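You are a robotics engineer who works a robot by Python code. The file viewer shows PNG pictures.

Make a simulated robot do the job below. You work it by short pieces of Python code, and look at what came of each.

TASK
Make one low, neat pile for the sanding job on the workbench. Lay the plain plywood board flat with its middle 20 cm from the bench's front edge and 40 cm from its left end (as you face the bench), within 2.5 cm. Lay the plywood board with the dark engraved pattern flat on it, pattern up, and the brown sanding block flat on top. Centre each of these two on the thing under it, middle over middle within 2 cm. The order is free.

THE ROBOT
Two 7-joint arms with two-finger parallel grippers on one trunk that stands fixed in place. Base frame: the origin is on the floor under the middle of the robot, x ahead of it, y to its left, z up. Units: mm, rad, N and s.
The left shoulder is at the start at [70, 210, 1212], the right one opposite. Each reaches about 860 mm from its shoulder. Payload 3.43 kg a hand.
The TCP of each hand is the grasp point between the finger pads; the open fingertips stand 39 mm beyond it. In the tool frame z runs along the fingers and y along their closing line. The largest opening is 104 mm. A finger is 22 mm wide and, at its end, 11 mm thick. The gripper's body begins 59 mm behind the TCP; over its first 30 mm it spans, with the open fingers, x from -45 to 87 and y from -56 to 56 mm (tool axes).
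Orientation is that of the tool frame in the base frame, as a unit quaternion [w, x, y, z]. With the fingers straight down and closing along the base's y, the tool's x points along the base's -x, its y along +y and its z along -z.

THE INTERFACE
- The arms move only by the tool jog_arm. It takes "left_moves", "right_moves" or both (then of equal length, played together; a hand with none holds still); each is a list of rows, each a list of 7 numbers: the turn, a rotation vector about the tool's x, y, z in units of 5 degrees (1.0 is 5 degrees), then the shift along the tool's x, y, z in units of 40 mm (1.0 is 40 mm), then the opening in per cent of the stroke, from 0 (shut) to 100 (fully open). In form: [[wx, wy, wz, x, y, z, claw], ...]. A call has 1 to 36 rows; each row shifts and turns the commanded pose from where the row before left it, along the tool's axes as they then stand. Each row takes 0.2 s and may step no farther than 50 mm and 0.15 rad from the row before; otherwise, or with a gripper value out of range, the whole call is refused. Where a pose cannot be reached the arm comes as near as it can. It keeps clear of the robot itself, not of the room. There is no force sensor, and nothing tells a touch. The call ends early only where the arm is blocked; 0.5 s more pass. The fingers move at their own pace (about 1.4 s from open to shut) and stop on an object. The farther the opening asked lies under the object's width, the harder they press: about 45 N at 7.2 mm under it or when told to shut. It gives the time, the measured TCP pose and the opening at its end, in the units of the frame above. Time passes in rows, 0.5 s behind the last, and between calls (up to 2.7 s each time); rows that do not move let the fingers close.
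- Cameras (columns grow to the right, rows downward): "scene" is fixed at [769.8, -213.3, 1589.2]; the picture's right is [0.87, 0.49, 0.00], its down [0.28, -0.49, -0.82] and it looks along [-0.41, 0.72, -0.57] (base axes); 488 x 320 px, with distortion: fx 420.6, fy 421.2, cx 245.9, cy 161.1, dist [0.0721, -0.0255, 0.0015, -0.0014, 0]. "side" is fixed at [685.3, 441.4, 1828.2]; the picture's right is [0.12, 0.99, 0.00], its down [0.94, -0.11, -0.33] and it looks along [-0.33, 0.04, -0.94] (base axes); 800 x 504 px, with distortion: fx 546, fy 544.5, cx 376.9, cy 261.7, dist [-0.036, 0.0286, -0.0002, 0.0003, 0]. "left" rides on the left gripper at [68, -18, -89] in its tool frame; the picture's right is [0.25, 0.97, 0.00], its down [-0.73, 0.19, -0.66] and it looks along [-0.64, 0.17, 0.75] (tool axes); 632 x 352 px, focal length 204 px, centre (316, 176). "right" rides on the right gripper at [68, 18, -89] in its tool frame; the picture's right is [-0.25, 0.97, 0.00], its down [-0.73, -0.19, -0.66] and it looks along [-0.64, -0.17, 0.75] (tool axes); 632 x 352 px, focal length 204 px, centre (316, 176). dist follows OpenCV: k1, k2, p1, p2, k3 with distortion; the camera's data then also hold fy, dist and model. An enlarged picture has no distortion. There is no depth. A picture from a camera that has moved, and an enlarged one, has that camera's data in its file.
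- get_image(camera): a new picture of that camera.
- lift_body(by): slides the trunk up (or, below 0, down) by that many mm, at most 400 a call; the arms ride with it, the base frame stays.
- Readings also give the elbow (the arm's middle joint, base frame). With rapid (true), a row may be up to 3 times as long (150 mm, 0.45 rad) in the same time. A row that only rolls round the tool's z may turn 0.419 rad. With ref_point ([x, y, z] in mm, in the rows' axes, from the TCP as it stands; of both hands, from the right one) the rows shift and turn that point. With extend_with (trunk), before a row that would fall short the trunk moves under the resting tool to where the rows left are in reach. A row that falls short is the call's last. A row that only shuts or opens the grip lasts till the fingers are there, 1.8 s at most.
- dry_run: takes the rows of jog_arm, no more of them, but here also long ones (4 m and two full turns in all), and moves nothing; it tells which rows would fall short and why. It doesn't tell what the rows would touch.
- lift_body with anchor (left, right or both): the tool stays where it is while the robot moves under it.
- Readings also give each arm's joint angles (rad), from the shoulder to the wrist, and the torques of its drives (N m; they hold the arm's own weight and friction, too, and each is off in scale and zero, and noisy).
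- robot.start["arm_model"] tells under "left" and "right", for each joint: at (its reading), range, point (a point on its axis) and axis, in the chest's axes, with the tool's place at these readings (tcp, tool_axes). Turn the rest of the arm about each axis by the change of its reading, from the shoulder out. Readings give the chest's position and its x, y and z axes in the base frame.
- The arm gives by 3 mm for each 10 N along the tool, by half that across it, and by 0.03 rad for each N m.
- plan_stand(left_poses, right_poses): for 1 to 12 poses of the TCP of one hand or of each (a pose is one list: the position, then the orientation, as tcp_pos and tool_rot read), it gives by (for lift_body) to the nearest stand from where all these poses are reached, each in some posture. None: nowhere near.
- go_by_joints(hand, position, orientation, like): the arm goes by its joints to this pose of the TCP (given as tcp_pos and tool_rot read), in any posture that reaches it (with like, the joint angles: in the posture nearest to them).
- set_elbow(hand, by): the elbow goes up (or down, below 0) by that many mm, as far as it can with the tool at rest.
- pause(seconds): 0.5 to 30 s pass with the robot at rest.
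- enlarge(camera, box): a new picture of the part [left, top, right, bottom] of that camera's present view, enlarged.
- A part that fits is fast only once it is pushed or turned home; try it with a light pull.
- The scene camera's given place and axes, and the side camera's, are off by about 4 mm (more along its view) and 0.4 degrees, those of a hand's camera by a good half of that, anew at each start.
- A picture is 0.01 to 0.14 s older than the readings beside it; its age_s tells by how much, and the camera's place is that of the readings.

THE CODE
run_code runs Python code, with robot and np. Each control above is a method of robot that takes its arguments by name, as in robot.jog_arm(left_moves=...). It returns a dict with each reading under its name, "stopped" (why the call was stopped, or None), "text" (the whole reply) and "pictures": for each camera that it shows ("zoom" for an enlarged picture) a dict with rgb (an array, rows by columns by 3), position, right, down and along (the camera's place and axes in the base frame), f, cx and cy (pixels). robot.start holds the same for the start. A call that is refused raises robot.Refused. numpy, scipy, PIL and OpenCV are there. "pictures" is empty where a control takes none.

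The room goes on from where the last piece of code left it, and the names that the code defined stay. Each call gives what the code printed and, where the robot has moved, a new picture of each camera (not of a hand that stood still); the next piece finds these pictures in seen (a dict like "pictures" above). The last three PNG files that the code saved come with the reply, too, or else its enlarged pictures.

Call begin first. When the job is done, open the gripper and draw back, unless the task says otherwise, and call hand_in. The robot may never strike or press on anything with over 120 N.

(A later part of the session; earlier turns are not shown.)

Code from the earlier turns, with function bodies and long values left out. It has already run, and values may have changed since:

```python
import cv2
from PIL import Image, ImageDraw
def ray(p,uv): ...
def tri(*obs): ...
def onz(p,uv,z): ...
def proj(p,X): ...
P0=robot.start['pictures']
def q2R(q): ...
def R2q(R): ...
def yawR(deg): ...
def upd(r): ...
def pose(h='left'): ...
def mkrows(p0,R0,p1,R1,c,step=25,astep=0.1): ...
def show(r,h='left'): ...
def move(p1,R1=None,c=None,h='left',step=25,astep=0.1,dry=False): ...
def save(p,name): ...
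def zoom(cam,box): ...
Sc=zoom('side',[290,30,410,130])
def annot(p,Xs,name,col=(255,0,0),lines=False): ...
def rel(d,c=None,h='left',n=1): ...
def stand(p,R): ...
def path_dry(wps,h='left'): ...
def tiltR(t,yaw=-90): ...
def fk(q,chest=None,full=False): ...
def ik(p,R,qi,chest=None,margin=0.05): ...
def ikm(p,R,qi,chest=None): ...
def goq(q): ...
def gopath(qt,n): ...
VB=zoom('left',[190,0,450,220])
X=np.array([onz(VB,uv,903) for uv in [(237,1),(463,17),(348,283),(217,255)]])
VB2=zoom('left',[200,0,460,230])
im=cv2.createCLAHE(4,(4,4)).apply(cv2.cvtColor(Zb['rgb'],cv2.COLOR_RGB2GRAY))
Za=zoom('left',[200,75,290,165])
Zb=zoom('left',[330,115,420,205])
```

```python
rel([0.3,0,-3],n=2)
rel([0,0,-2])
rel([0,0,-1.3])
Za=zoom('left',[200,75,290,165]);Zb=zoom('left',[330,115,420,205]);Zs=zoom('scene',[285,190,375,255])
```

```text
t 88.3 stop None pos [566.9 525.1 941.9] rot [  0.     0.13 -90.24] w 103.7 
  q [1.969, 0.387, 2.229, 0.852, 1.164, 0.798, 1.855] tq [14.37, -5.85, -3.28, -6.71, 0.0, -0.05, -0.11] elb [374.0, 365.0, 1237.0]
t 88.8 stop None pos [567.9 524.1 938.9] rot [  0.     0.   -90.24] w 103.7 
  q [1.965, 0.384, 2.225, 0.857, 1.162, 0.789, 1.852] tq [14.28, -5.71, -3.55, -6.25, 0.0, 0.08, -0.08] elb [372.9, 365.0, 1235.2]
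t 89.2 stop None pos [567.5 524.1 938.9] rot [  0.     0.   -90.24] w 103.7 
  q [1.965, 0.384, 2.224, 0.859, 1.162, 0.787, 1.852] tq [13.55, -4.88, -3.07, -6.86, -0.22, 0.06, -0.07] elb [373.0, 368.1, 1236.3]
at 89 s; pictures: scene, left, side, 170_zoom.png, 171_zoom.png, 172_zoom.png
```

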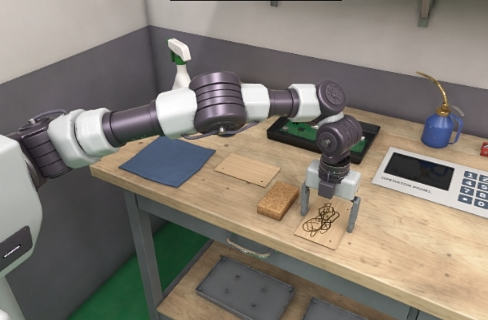

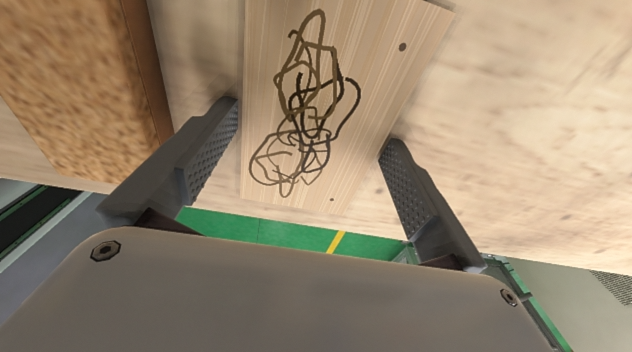

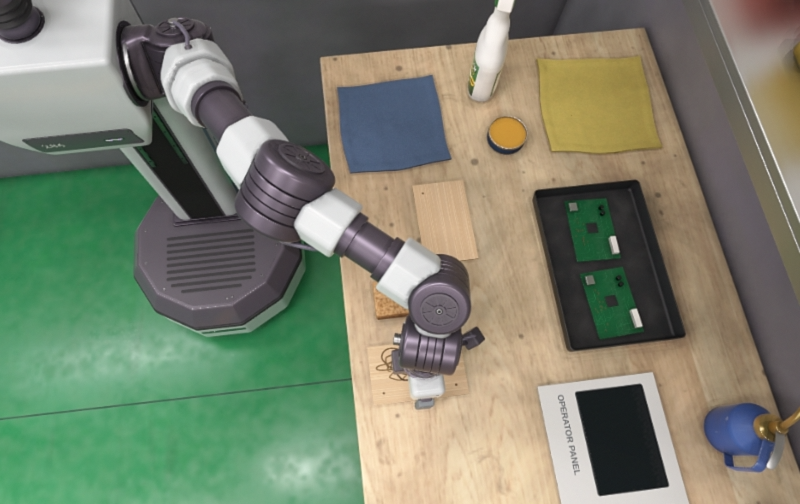

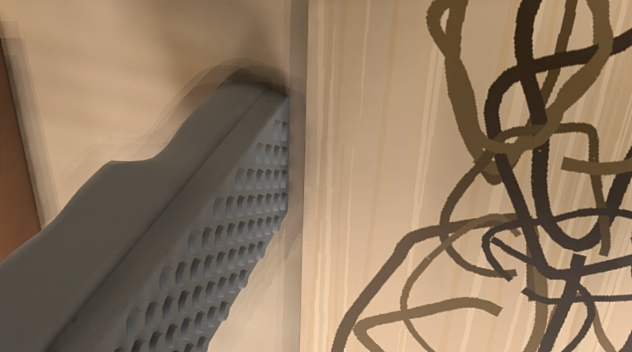

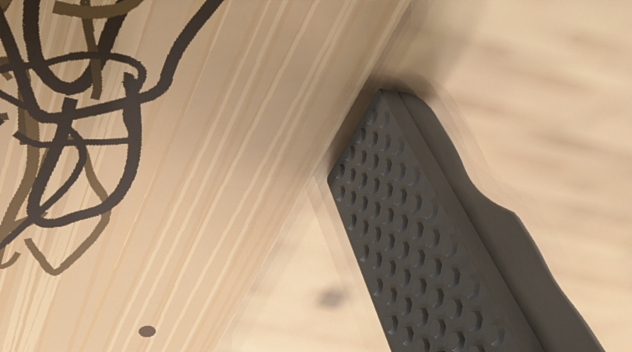

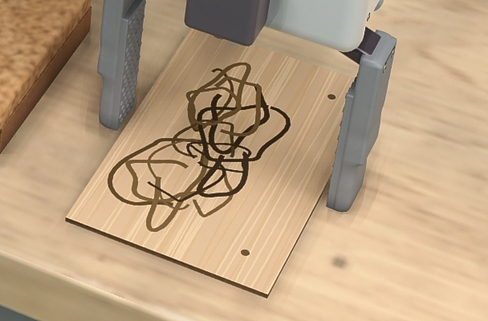

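```python
r=rel([0,0,0],c=86)
if r['left_gripper_width']>94:
    rel([0,0,15],n=5)
VB3=zoom('left',[200,0,480,240]);Zs=zoom('scene',[280,185,380,255])
```

```text
t 90.2 stop None pos [567.5 524.9 939. ] rot [ -0.13   0.   -90.24] w 98.1 
  q [1.963, 0.387, 2.229, 0.853, 1.161, 0.792, 1.852] tq [14.59, -5.78, -3.66, -6.73, 0.01, 0.02, -0.06] elb [373.1, 365.5, 1233.8]
t 91.7 stop None pos [567.8 523.3 954.4] rot [ -0.13   0.   -90.24] w 98.1 
  q [1.993, 0.396, 2.243, 0.84, 1.169, 0.834, 1.864] tq [14.59, -5.54, -2.57, -7.7, -0.04, 0.17, -0.07] elb [368.0, 370.6, 1242.4]
at 92 s; pictures: scene, left, side, 176_zoom.png, 177_zoom.png
```

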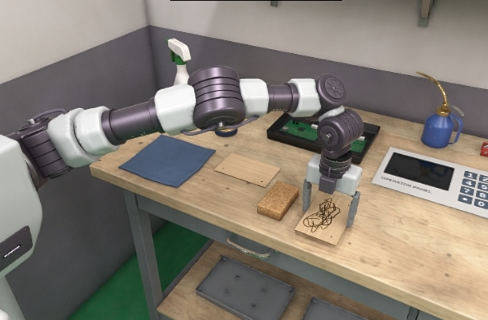

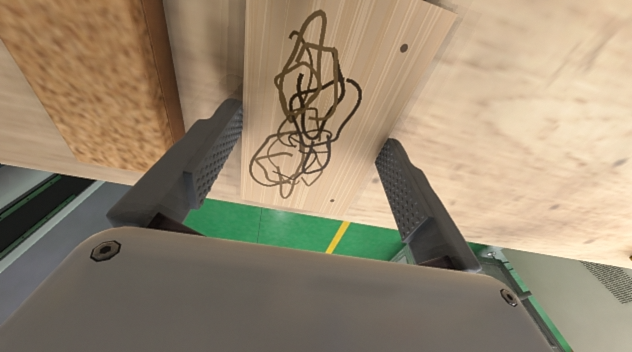

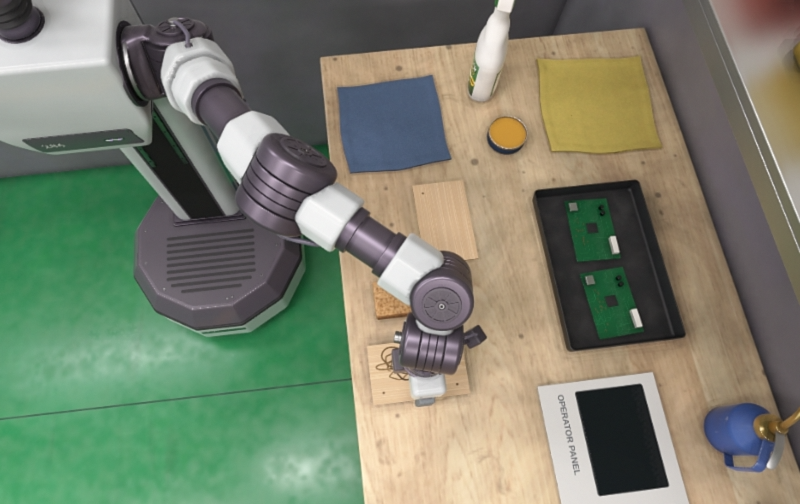

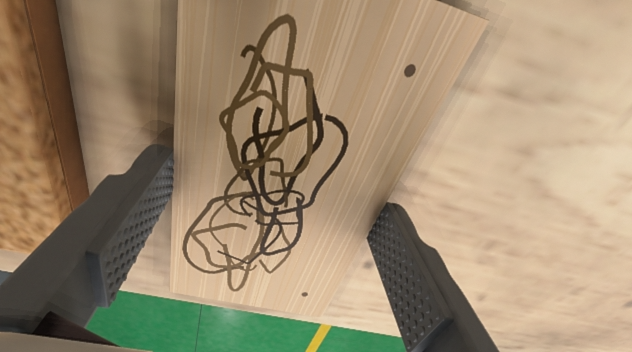

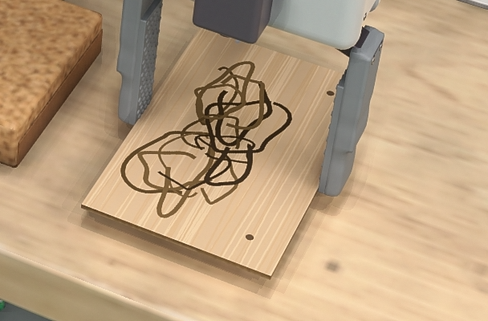

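```python
move([567,524,995],yawR(-90),step=8)
move([301.5,613,995],yawR(0),step=12,astep=0.065)
VB4=zoom('left',[200,0,480,240])
```

```text
t 93.3 stop None pos [566.1 524.9 995.1] rot [  0.25  -0.25 -89.51] w 98.1 
  q [2.079, 0.408, 2.264, 0.827, 1.183, 0.932, 1.89] tq [14.56, -7.68, -2.83, -7.25, 0.01, 0.01, -0.14] elb [356.7, 371.7, 1264.7]
t 98.8 stop None pos [303.8 612.4 994.3] rot [ 0.    0.23 -0.34] w 98.1 
  q [2.358, 0.407, 1.754, 1.691, 0.925, 0.641, 2.459] tq [8.44, -11.38, -4.94, -6.78, -0.04, 0.15, 0.02] elb [297.7, 377.1, 1345.6]
at 99 s; pictures: scene, left, side, 181_zoom.png
```

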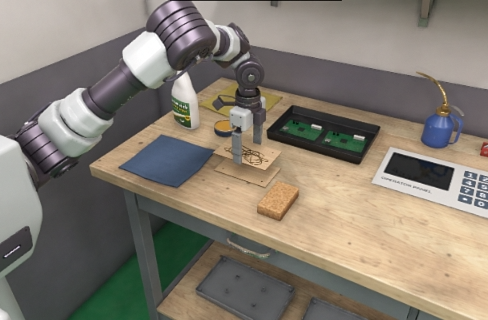

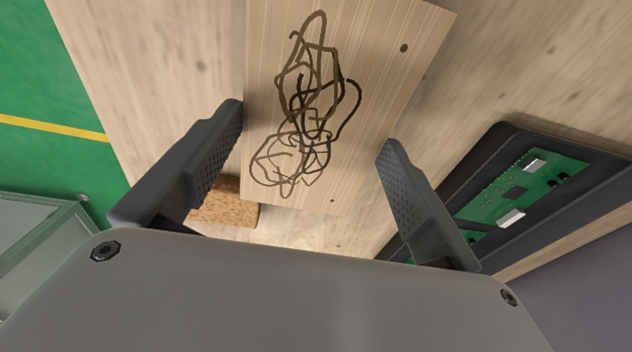

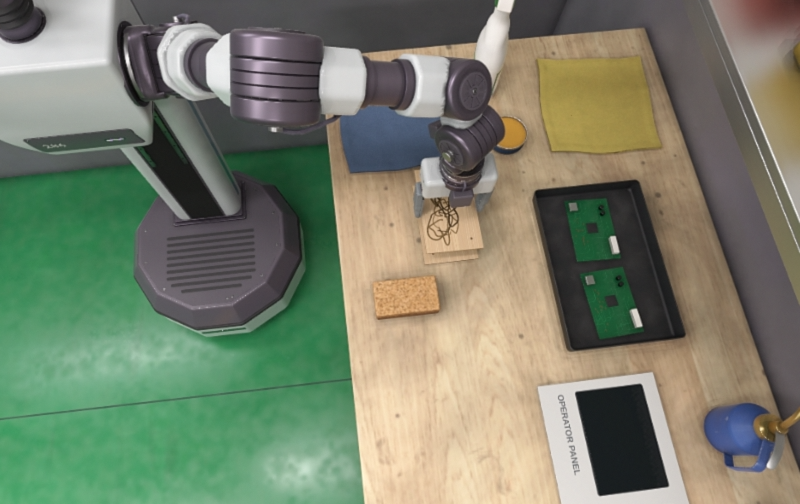

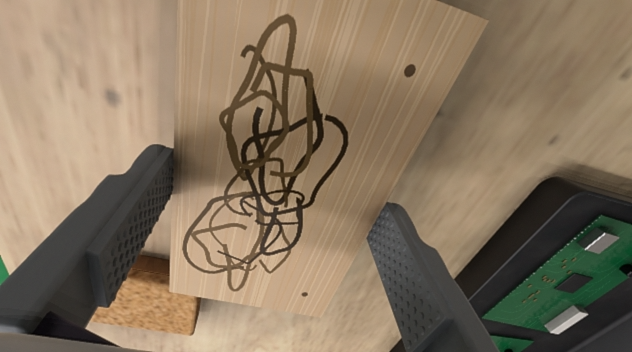

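```python
move([301.5,613,947],yawR(0.3),step=7)
Zs=zoom('scene',[205,135,290,192]);Zd=zoom('side',[400,170,500,275])
```

```text
t 101.3 stop None pos [300.6 614.8 948.9] rot [ 0.23 -0.11  0.11] w 98.1 
  q [2.274, 0.456, 1.813, 1.716, 0.894, 0.527, 2.435] tq [8.73, -10.8, -5.27, -6.06, 0.12, 0.16, 0.02] elb [308.3, 392.9, 1317.9]
at 101 s; pictures: scene, left, side, 184_zoom.png, 185_zoom.png
```

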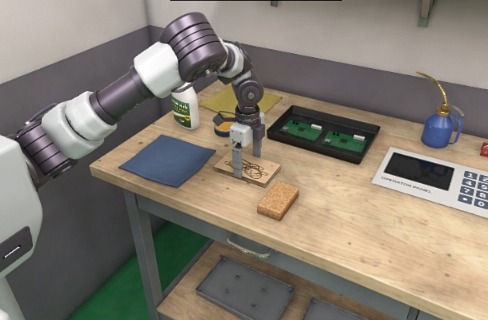

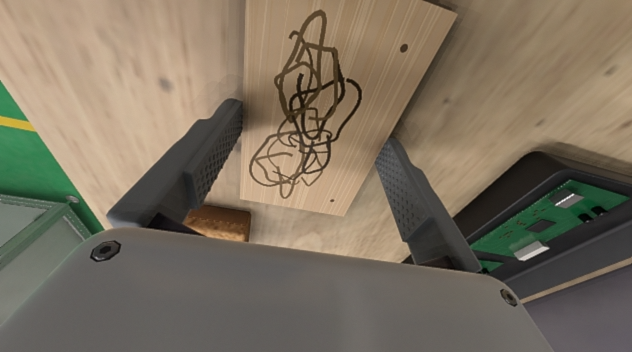

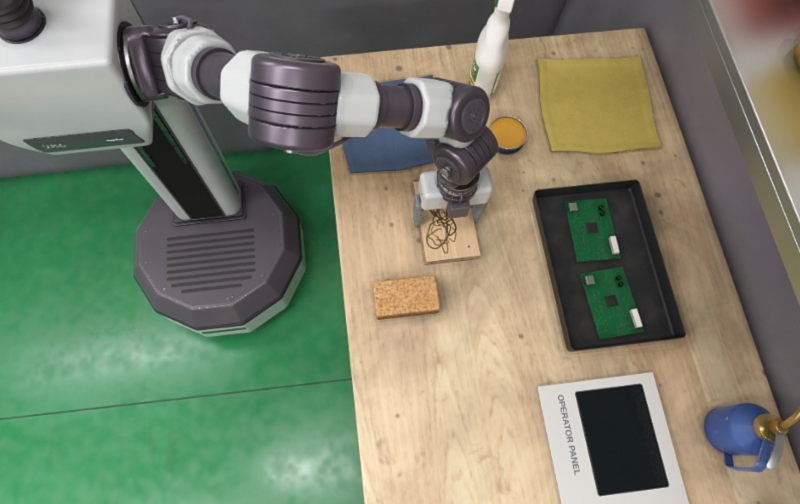

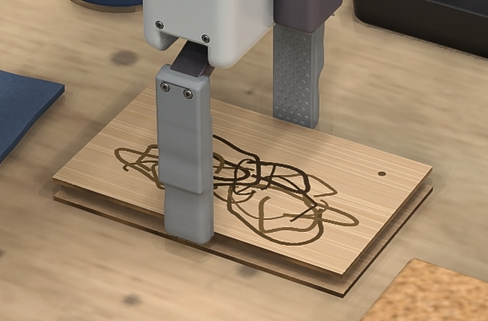

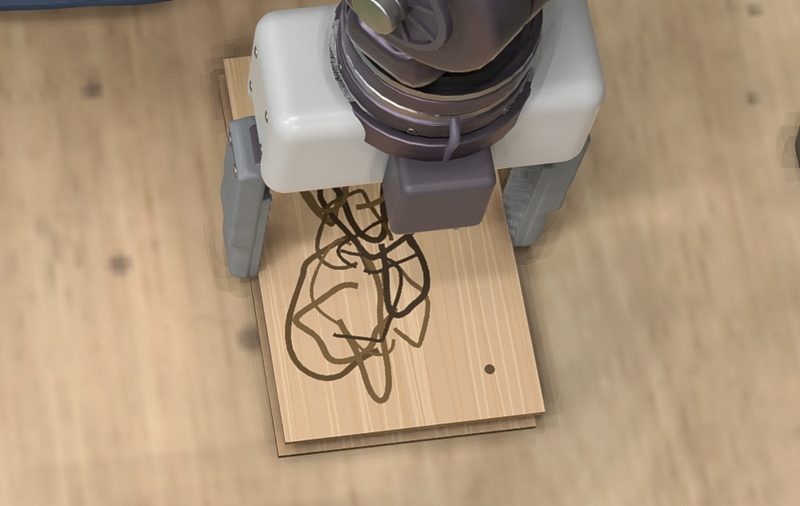

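```python
zu=903+pose()[0][2]-939
lo=np.array([onz(Zd,uv,903) for uv in [(277,456),(535,427)]]);up=np.array([onz(Zd,uv,zu) for uv in [(285,442),(544,411)]])
print(lo,up);d=(lo-up).mean(0);print(d)
print(np.array([onz(Zs,uv,903) for uv in [(53,194),(344,293),(433,184)]])-np.array([onz(Zs,uv,zu) for uv in [(52,177),(342,274),(433,167)]]))
d=np.clip(d,-4,4)
rel([d[0],d[1],-4],n=3)
p,_=pose()
rel([0,0,942.0-p[2]],n=2)
Zs=zoom('scene',[205,135,290,192]);Zd=zoom('side',[400,170,500,275])
```

```text
[[376.81 563.13 903.  ]
 [376.58 661.13 903.  ]] [[375.01 565.57 912.9 ]
 [374.03 663.23 912.9 ]]
[ 2.18 -2.27 -9.9 ]
[[ 0.36 -0.44 -9.9 ]
 [ 1.8  -0.9  -9.9 ]
 [ 0.67 -0.32 -9.9 ]]
t 102.2 stop None pos [302.2 613.  944.9] rot [0.23 0.   0.23] w 98.1 
  q [2.265, 0.452, 1.822, 1.723, 0.89, 0.515, 2.436] tq [8.33, -11.25, -5.54, -5.46, 0.04, -0.03, -0.09] elb [310.6, 390.9, 1318.8]
t 102.8 stop None pos [303.7 612.5 941.8] rot [ 0.23 -0.11  0.23] w 98.1 
  q [2.26, 0.454, 1.827, 1.724, 0.888, 0.508, 2.436] tq [8.29, -11.0, -5.63, -4.87, 0.01, 0.06, -0.07] elb [313.5, 390.7, 1313.8]
at 103 s; pictures: scene, left, side, 189_zoom.png, 190_zoom.png
```

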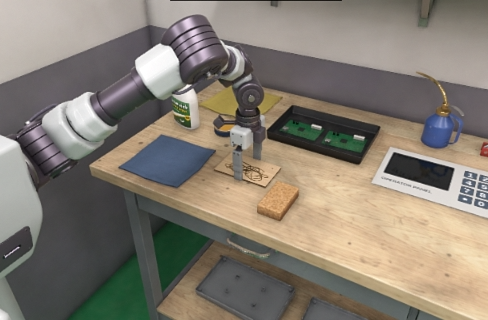

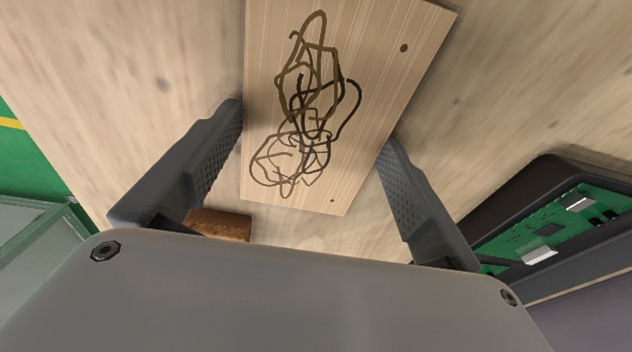

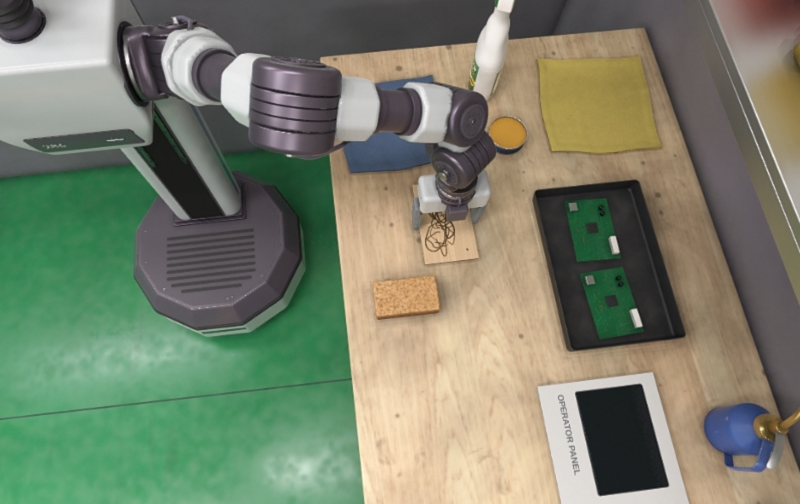

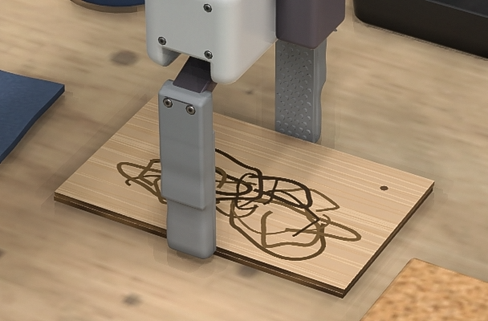

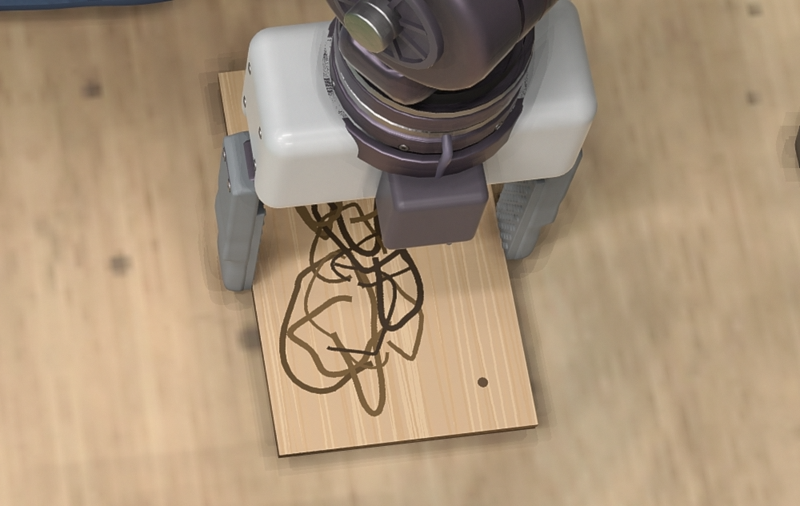

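```python
rel([0,0,0],c=100)
rel([0,0,12],n=4)
move([303,612.5,1010],yawR(0),step=15)
Zd=zoom('side',[400,170,500,275])
move([441,521,1010],yawR(-90),c=82,step=20,astep=0.09)
VK=zoom('left',[200,0,460,200])
```

```text
t 103.4 stop None pos [303.6 612.9 941.5] rot [0.11 0.   0.23] w 104.2 
  q [2.258, 0.456, 1.829, 1.721, 0.888, 0.511, 2.438] tq [8.33, -11.07, -5.51, -5.34, 0.01, 0.02, -0.04] elb [311.1, 394.3, 1315.5]
t 104.6 stop None pos [304.2 612.2 952.2] rot [0.11 0.   0.23] w 104.2 
  q [2.281, 0.443, 1.81, 1.717, 0.895, 0.536, 2.443] tq [8.95, -11.51, -5.07, -6.26, -0.03, 0.17, -0.06] elb [311.3, 388.5, 1327.1]
t 105.9 stop None pos [ 301.   612.4 1011.3] rot [0.11 0.   0.23] w 104.2 
  q [2.393, 0.396, 1.733, 1.682, 0.934, 0.674, 2.471] tq [7.02, -11.65, -4.72, -7.13, -0.01, 0.08, -0.05] elb [291.2, 374.5, 1354.2]
t 110.0 stop None pos [ 441.1  521.5 1008.5] rot [ -0.38   0.   -90.  ] w 84.9 
  q [2.173, 0.166, 1.829, 1.524, 1.232, 0.613, 1.424] tq [11.43, -6.48, -5.84, -6.3, 0.02, 0.17, -0.08] elb [362.2, 294.2, 1317.1]
at 110 s; pictures: scene, left, side, 195_zoom.png, 197_zoom.png
```

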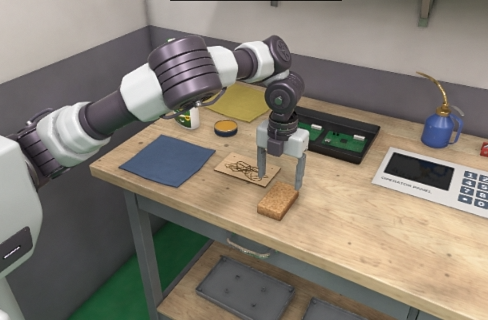

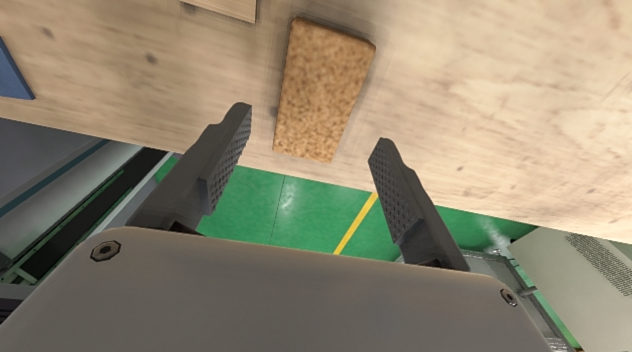

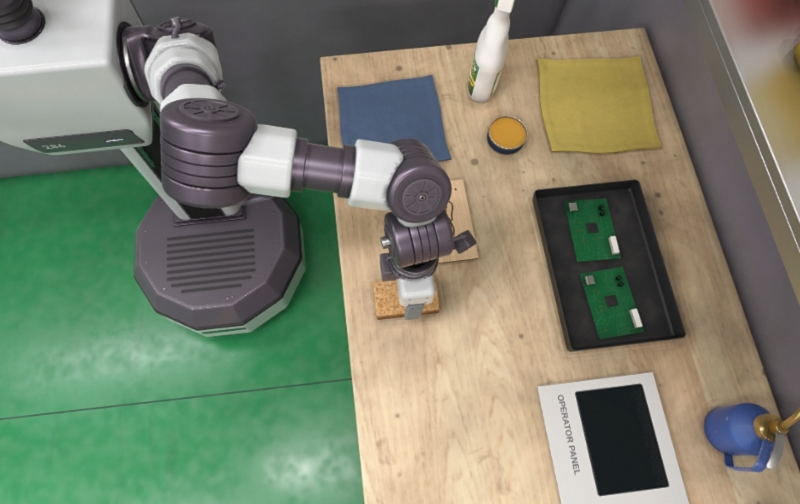

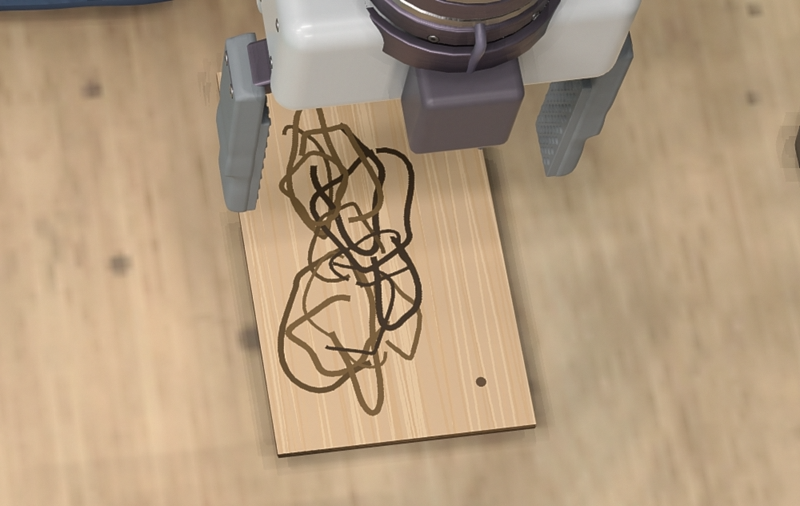

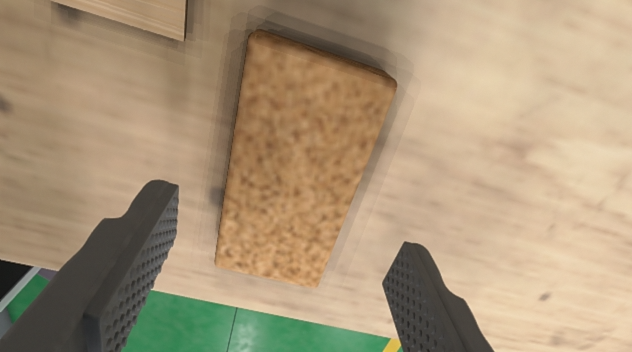

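```python
X=np.array([onz(VK,uv,928) for uv in [(249,31),(398,82),(319,289),(214,265)]]);print(X,X.mean(0))
ck=X.mean(0)
assert abs(ck[0]-441)<6 and abs(ck[1]-521)<8
move([ck[0]-0.5,ck[1]+1,975],yawR(-90),step=12)
move([ck[0]-0.5,ck[1]+1,945],yawR(-90),step=8)
r=rel([0,0,0],c=52)
zg=pose()[0][2]
if r['left_gripper_width']>58: rel([0,0,45],n=6)
VK2=zoom('left',[200,0,460,230])
```

```text
[[410.61 576.5  928.  ]
 [472.31 575.55 928.  ]
 [473.24 465.39 928.  ]
 [409.86 466.59 928.  ]] [441.51 521.01 928.  ]
t 111.0 stop None pos [441.3 522.7 976.5] rot [  0.13   0.   -90.16] w 84.9 
  q [2.11, 0.169, 1.847, 1.56, 1.201, 0.529, 1.384] tq [12.06, -6.65, -6.61, -4.9, -0.11, -0.06, -0.04] elb [371.1, 299.2, 1295.2]
t 112.2 stop None pos [440.  523.  945.5] rot [  0.     0.13 -90.16] w 84.9 
  q [2.049, 0.171, 1.873, 1.583, 1.175, 0.461, 1.365] tq [12.27, -5.62, -6.55, -4.69, -0.05, -0.05, -0.11] elb [381.2, 298.2, 1277.0]
t 113.5 stop None pos [441.5 521.4 946.1] rot [ -0.25  -0.13 -90.16] w 61.9 
  q [2.047, 0.175, 1.874, 1.576, 1.176, 0.464, 1.367] tq [12.64, -5.91, -6.42, -5.04, -0.02, 0.08, -0.07] elb [382.0, 301.3, 1276.7]
t 115.7 stop None pos [439.4 520.6 988.9] rot [ -0.25  -0.13 -90.16] w 61.9 
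  q [2.133, 0.162, 1.833, 1.557, 1.218, 0.557, 1.396] tq [12.12, -7.71, -6.67, -5.53, -0.05, -0.12, -0.08] elb [365.4, 297.0, 1304.9]
at 116 s; pictures: scene, left, side, 203_zoom.png
```

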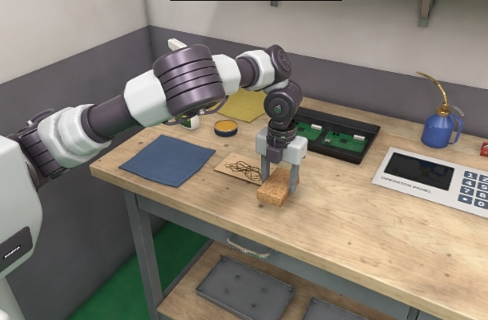

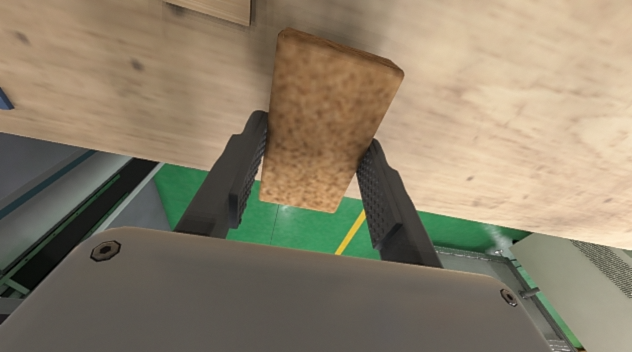

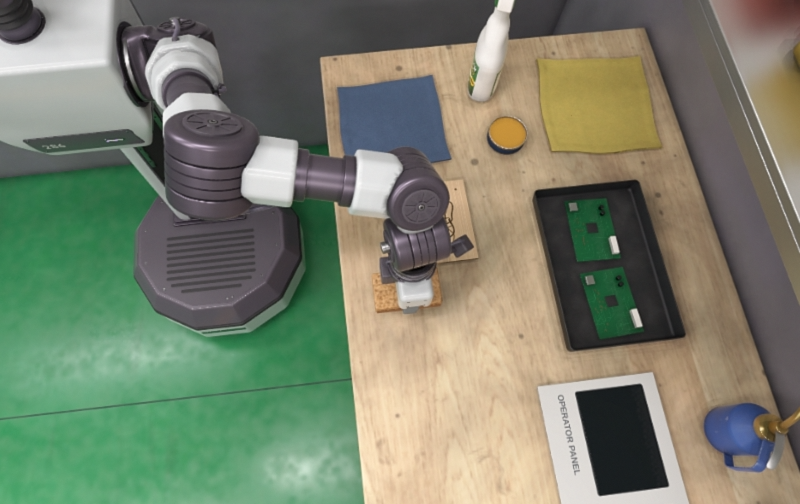

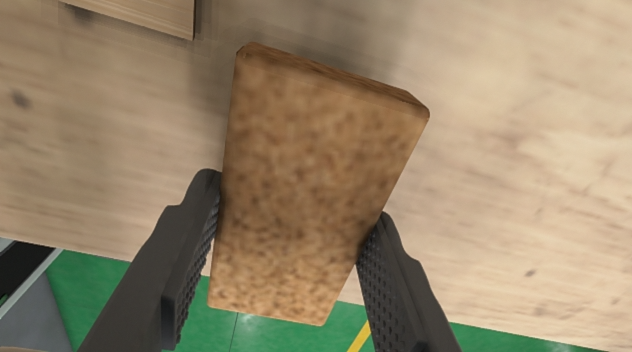

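```python
move([302,613,990],yawR(0.2),step=12,astep=0.08)
move([302,613,957],yawR(0.2),step=7)
Zs=zoom('scene',[205,135,290,192]);Zd=zoom('side',[400,170,500,275]);VK3=zoom('left',[200,0,480,240])
```

```text
t 120.9 stop None pos [303.7 612.6 990.8] rot [-0.11 -0.23  0.23] w 61.9 
  q [2.342, 0.414, 1.747, 1.691, 0.948, 0.618, 2.471] tq [7.56, -12.28, -5.01, -6.56, -0.04, -0.07, 0.01] elb [297.2, 379.7, 1343.6]
t 122.4 stop None pos [300.8 613.1 956.1] rot [0.34 0.11 0.69] w 61.9 
  q [2.274, 0.438, 1.789, 1.719, 0.922, 0.534, 2.454] tq [8.36, -11.71, -5.75, -5.91, 0.01, 0.01, -0.13] elb [310.7, 388.8, 1321.8]
at 122 s; pictures: scene, left, side, 207_zoom.png, 208_zoom.png, 209_zoom.png
```

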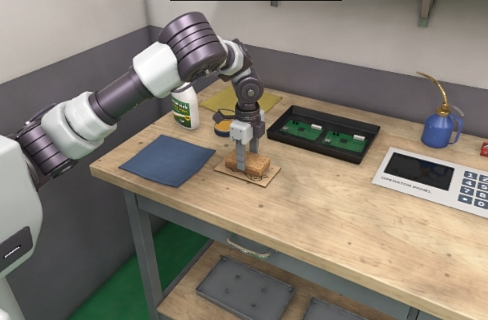

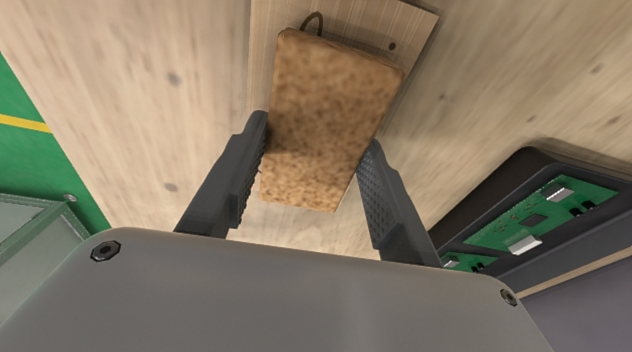

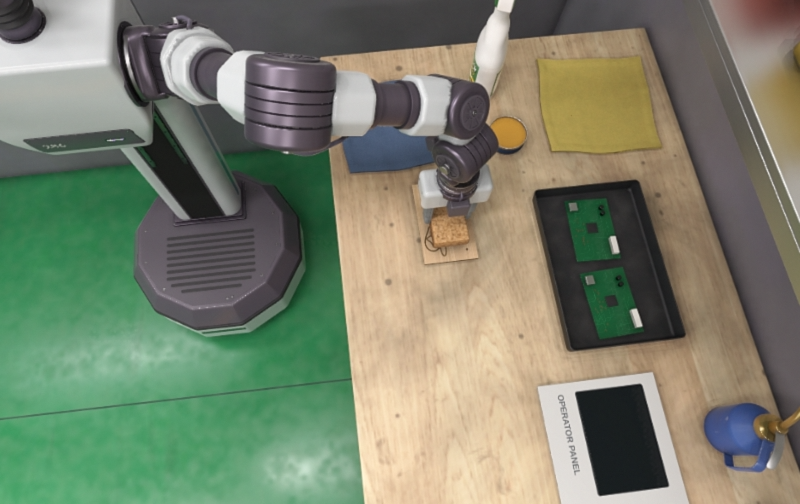

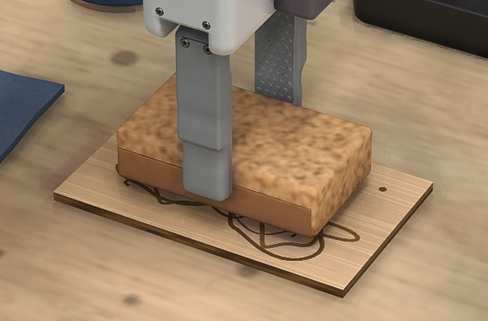

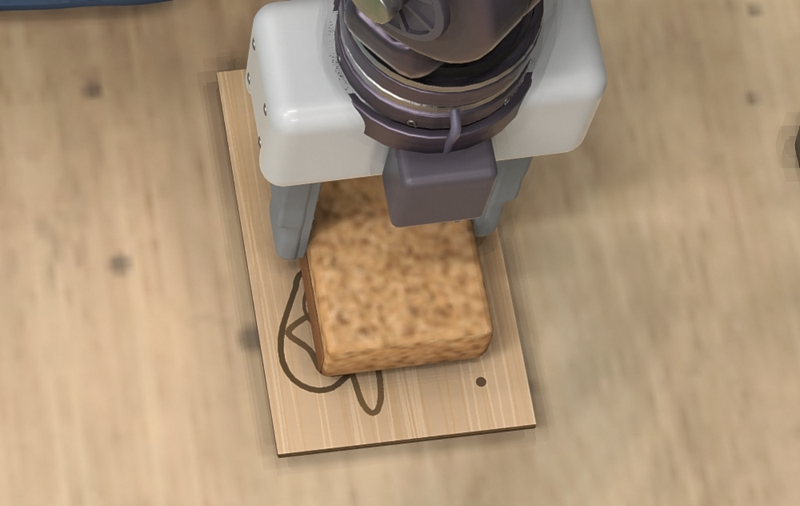

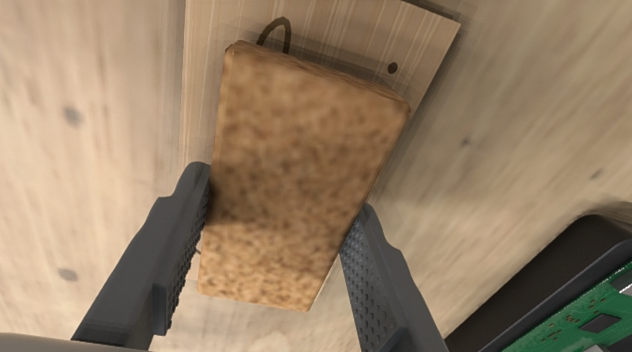

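```python
rel([0.5,-0.3,-3.5],n=3)
rel([0,0,min(-0.5,951.3-pose()[0][2])])
rel([0,0,0],c=90)
p,_=pose()
move([p[0],p[1],1060],step=12)
VF=zoom('left',[200,0,460,200])
move([400,400,1100],yawR(-45),c=100)
Fs=zoom('scene',[205,135,290,192]);Fd=zoom('side',[395,165,505,280])
```

```text
t 123.4 stop None pos [302.3 612.7 954.6] rot [0.34 0.11 0.69] w 61.9 
  q [2.267, 0.438, 1.794, 1.723, 0.918, 0.527, 2.454] tq [8.48, -11.22, -5.88, -5.96, -0.06, -0.07, -0.1] elb [314.2, 383.0, 1317.3]
t 124.0 stop None pos [301.  612.6 949.6] rot [0.34 0.11 0.69] w 61.9 
  q [2.264, 0.445, 1.799, 1.719, 0.918, 0.522, 2.452] tq [7.96, -9.86, -5.15, -5.65, -0.07, 0.06, -0.03] elb [311.6, 390.2, 1318.7]
t 125.0 stop None pos [302.2 614.7 950.2] rot [0.23 0.11 0.69] w 93.8 
  q [2.262, 0.447, 1.801, 1.716, 0.918, 0.522, 2.452] tq [7.95, -10.9, -5.27, -5.92, -0.04, 0.09, 0.03] elb [312.6, 388.4, 1317.1]
t 127.6 stop None pos [ 301.6  614.5 1059.9] rot [0.23 0.11 0.69] w 93.8 
  q [2.475, 0.367, 1.682, 1.616, 0.988, 0.794, 2.539] tq [7.22, -12.24, -4.55, -6.93, -0.07, 0.02, -0.05] elb [269.1, 367.8, 1379.8]
t 130.0 stop None pos [ 399.3  398.1 1101.1] rot [  0.     0.   -45.18] w 103.8 
  q [2.443, -0.195, 1.824, 1.913, 1.187, 0.775, 2.161] tq [9.67, -3.04, -5.34, -7.84, 0.08, 0.13, -0.13] elb [301.5, 169.5, 1395.0]
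at 130 s; pictures: scene, left, side, 215_zoom.png, 217_zoom.png, 218_zoom.png
```

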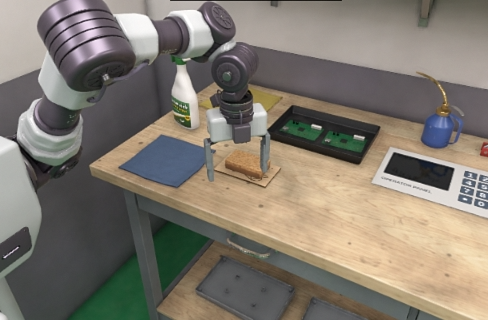

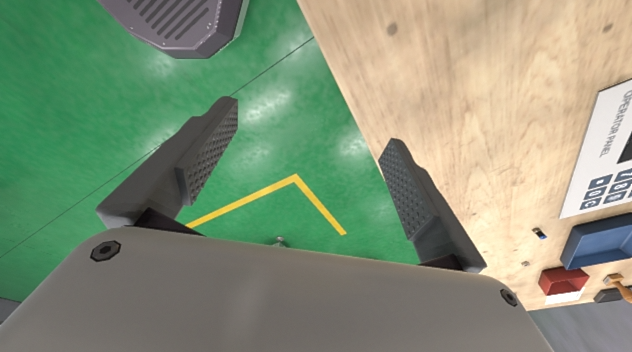

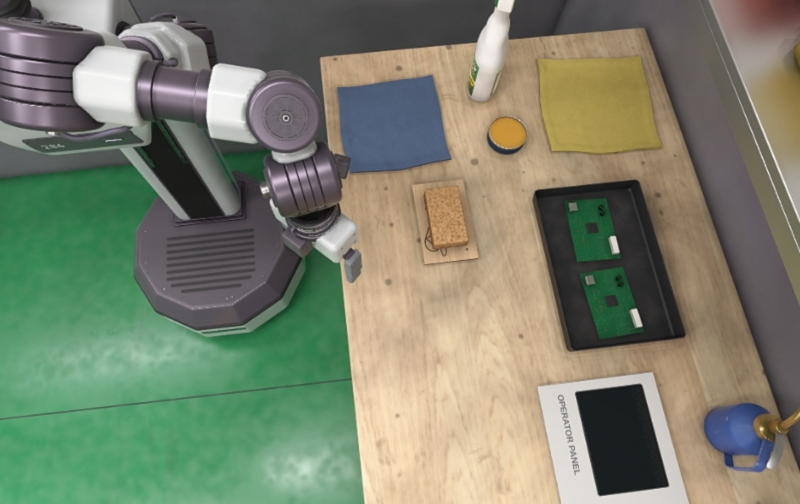

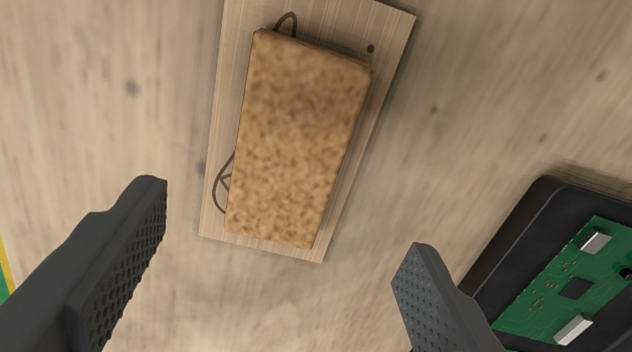

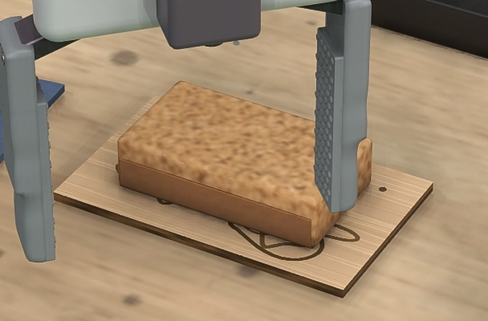

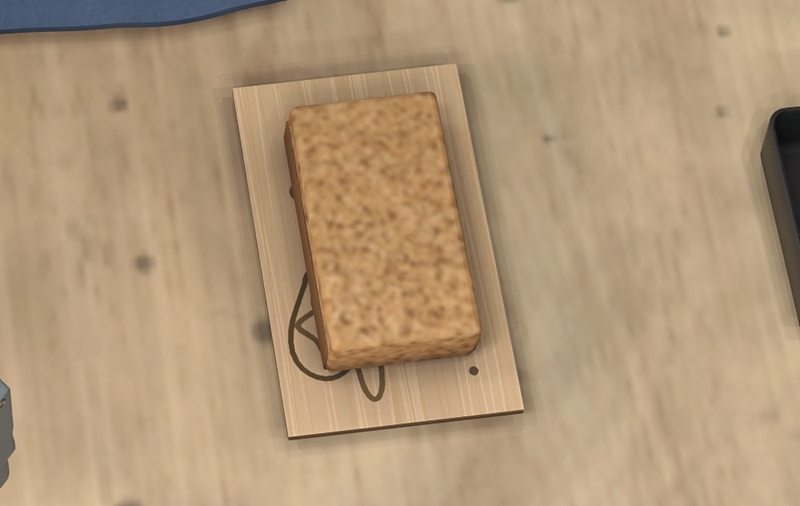

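```python
b=np.array([onz(Fd,uv,906) for uv in [(233,88),(457,64),(523,410),(288,436)]]);k=np.array([onz(Fd,uv,934) for uv in [(289,108),(436,91),(481,336),(329,353)]])
c=onz(Sc,(250,138),900)
print('side: boards',b.mean(0),'block',k.mean(0),'from left end / front',(b.mean(0)-c)[:2])
bs=(onz(Fs,(54,192),906)+onz(Fs,(433,182),906))/2;cs=onz(seen['scene'],(90,168),900)
print('scene: boards',bs,'corner',cs,(bs-cs)[:2])
F=robot.get_image(camera='side')['pictures']['side']
Image.fromarray(np.clip(np.abs(F['rgb'].astype(int)-P0['side']['rgb'].astype(int))*3,0,255).astype('uint8')).save('diff.png')
```

```text
side: boards [296.69 611.6  906.  ] block [297.79 611.76 934.  ] from left end / front [401.55 198.06]
scene: boards [302.62 619.11 906.  ] corner [-84.42 411.03 900.  ] [387.03 208.08]
at 130 s; pictures: diff.png
```

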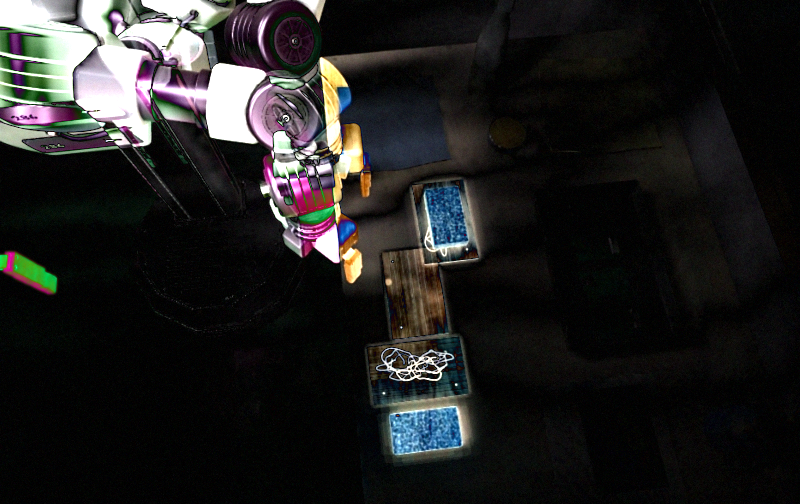

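Request:
hand_in()

```text
Handed in.
```

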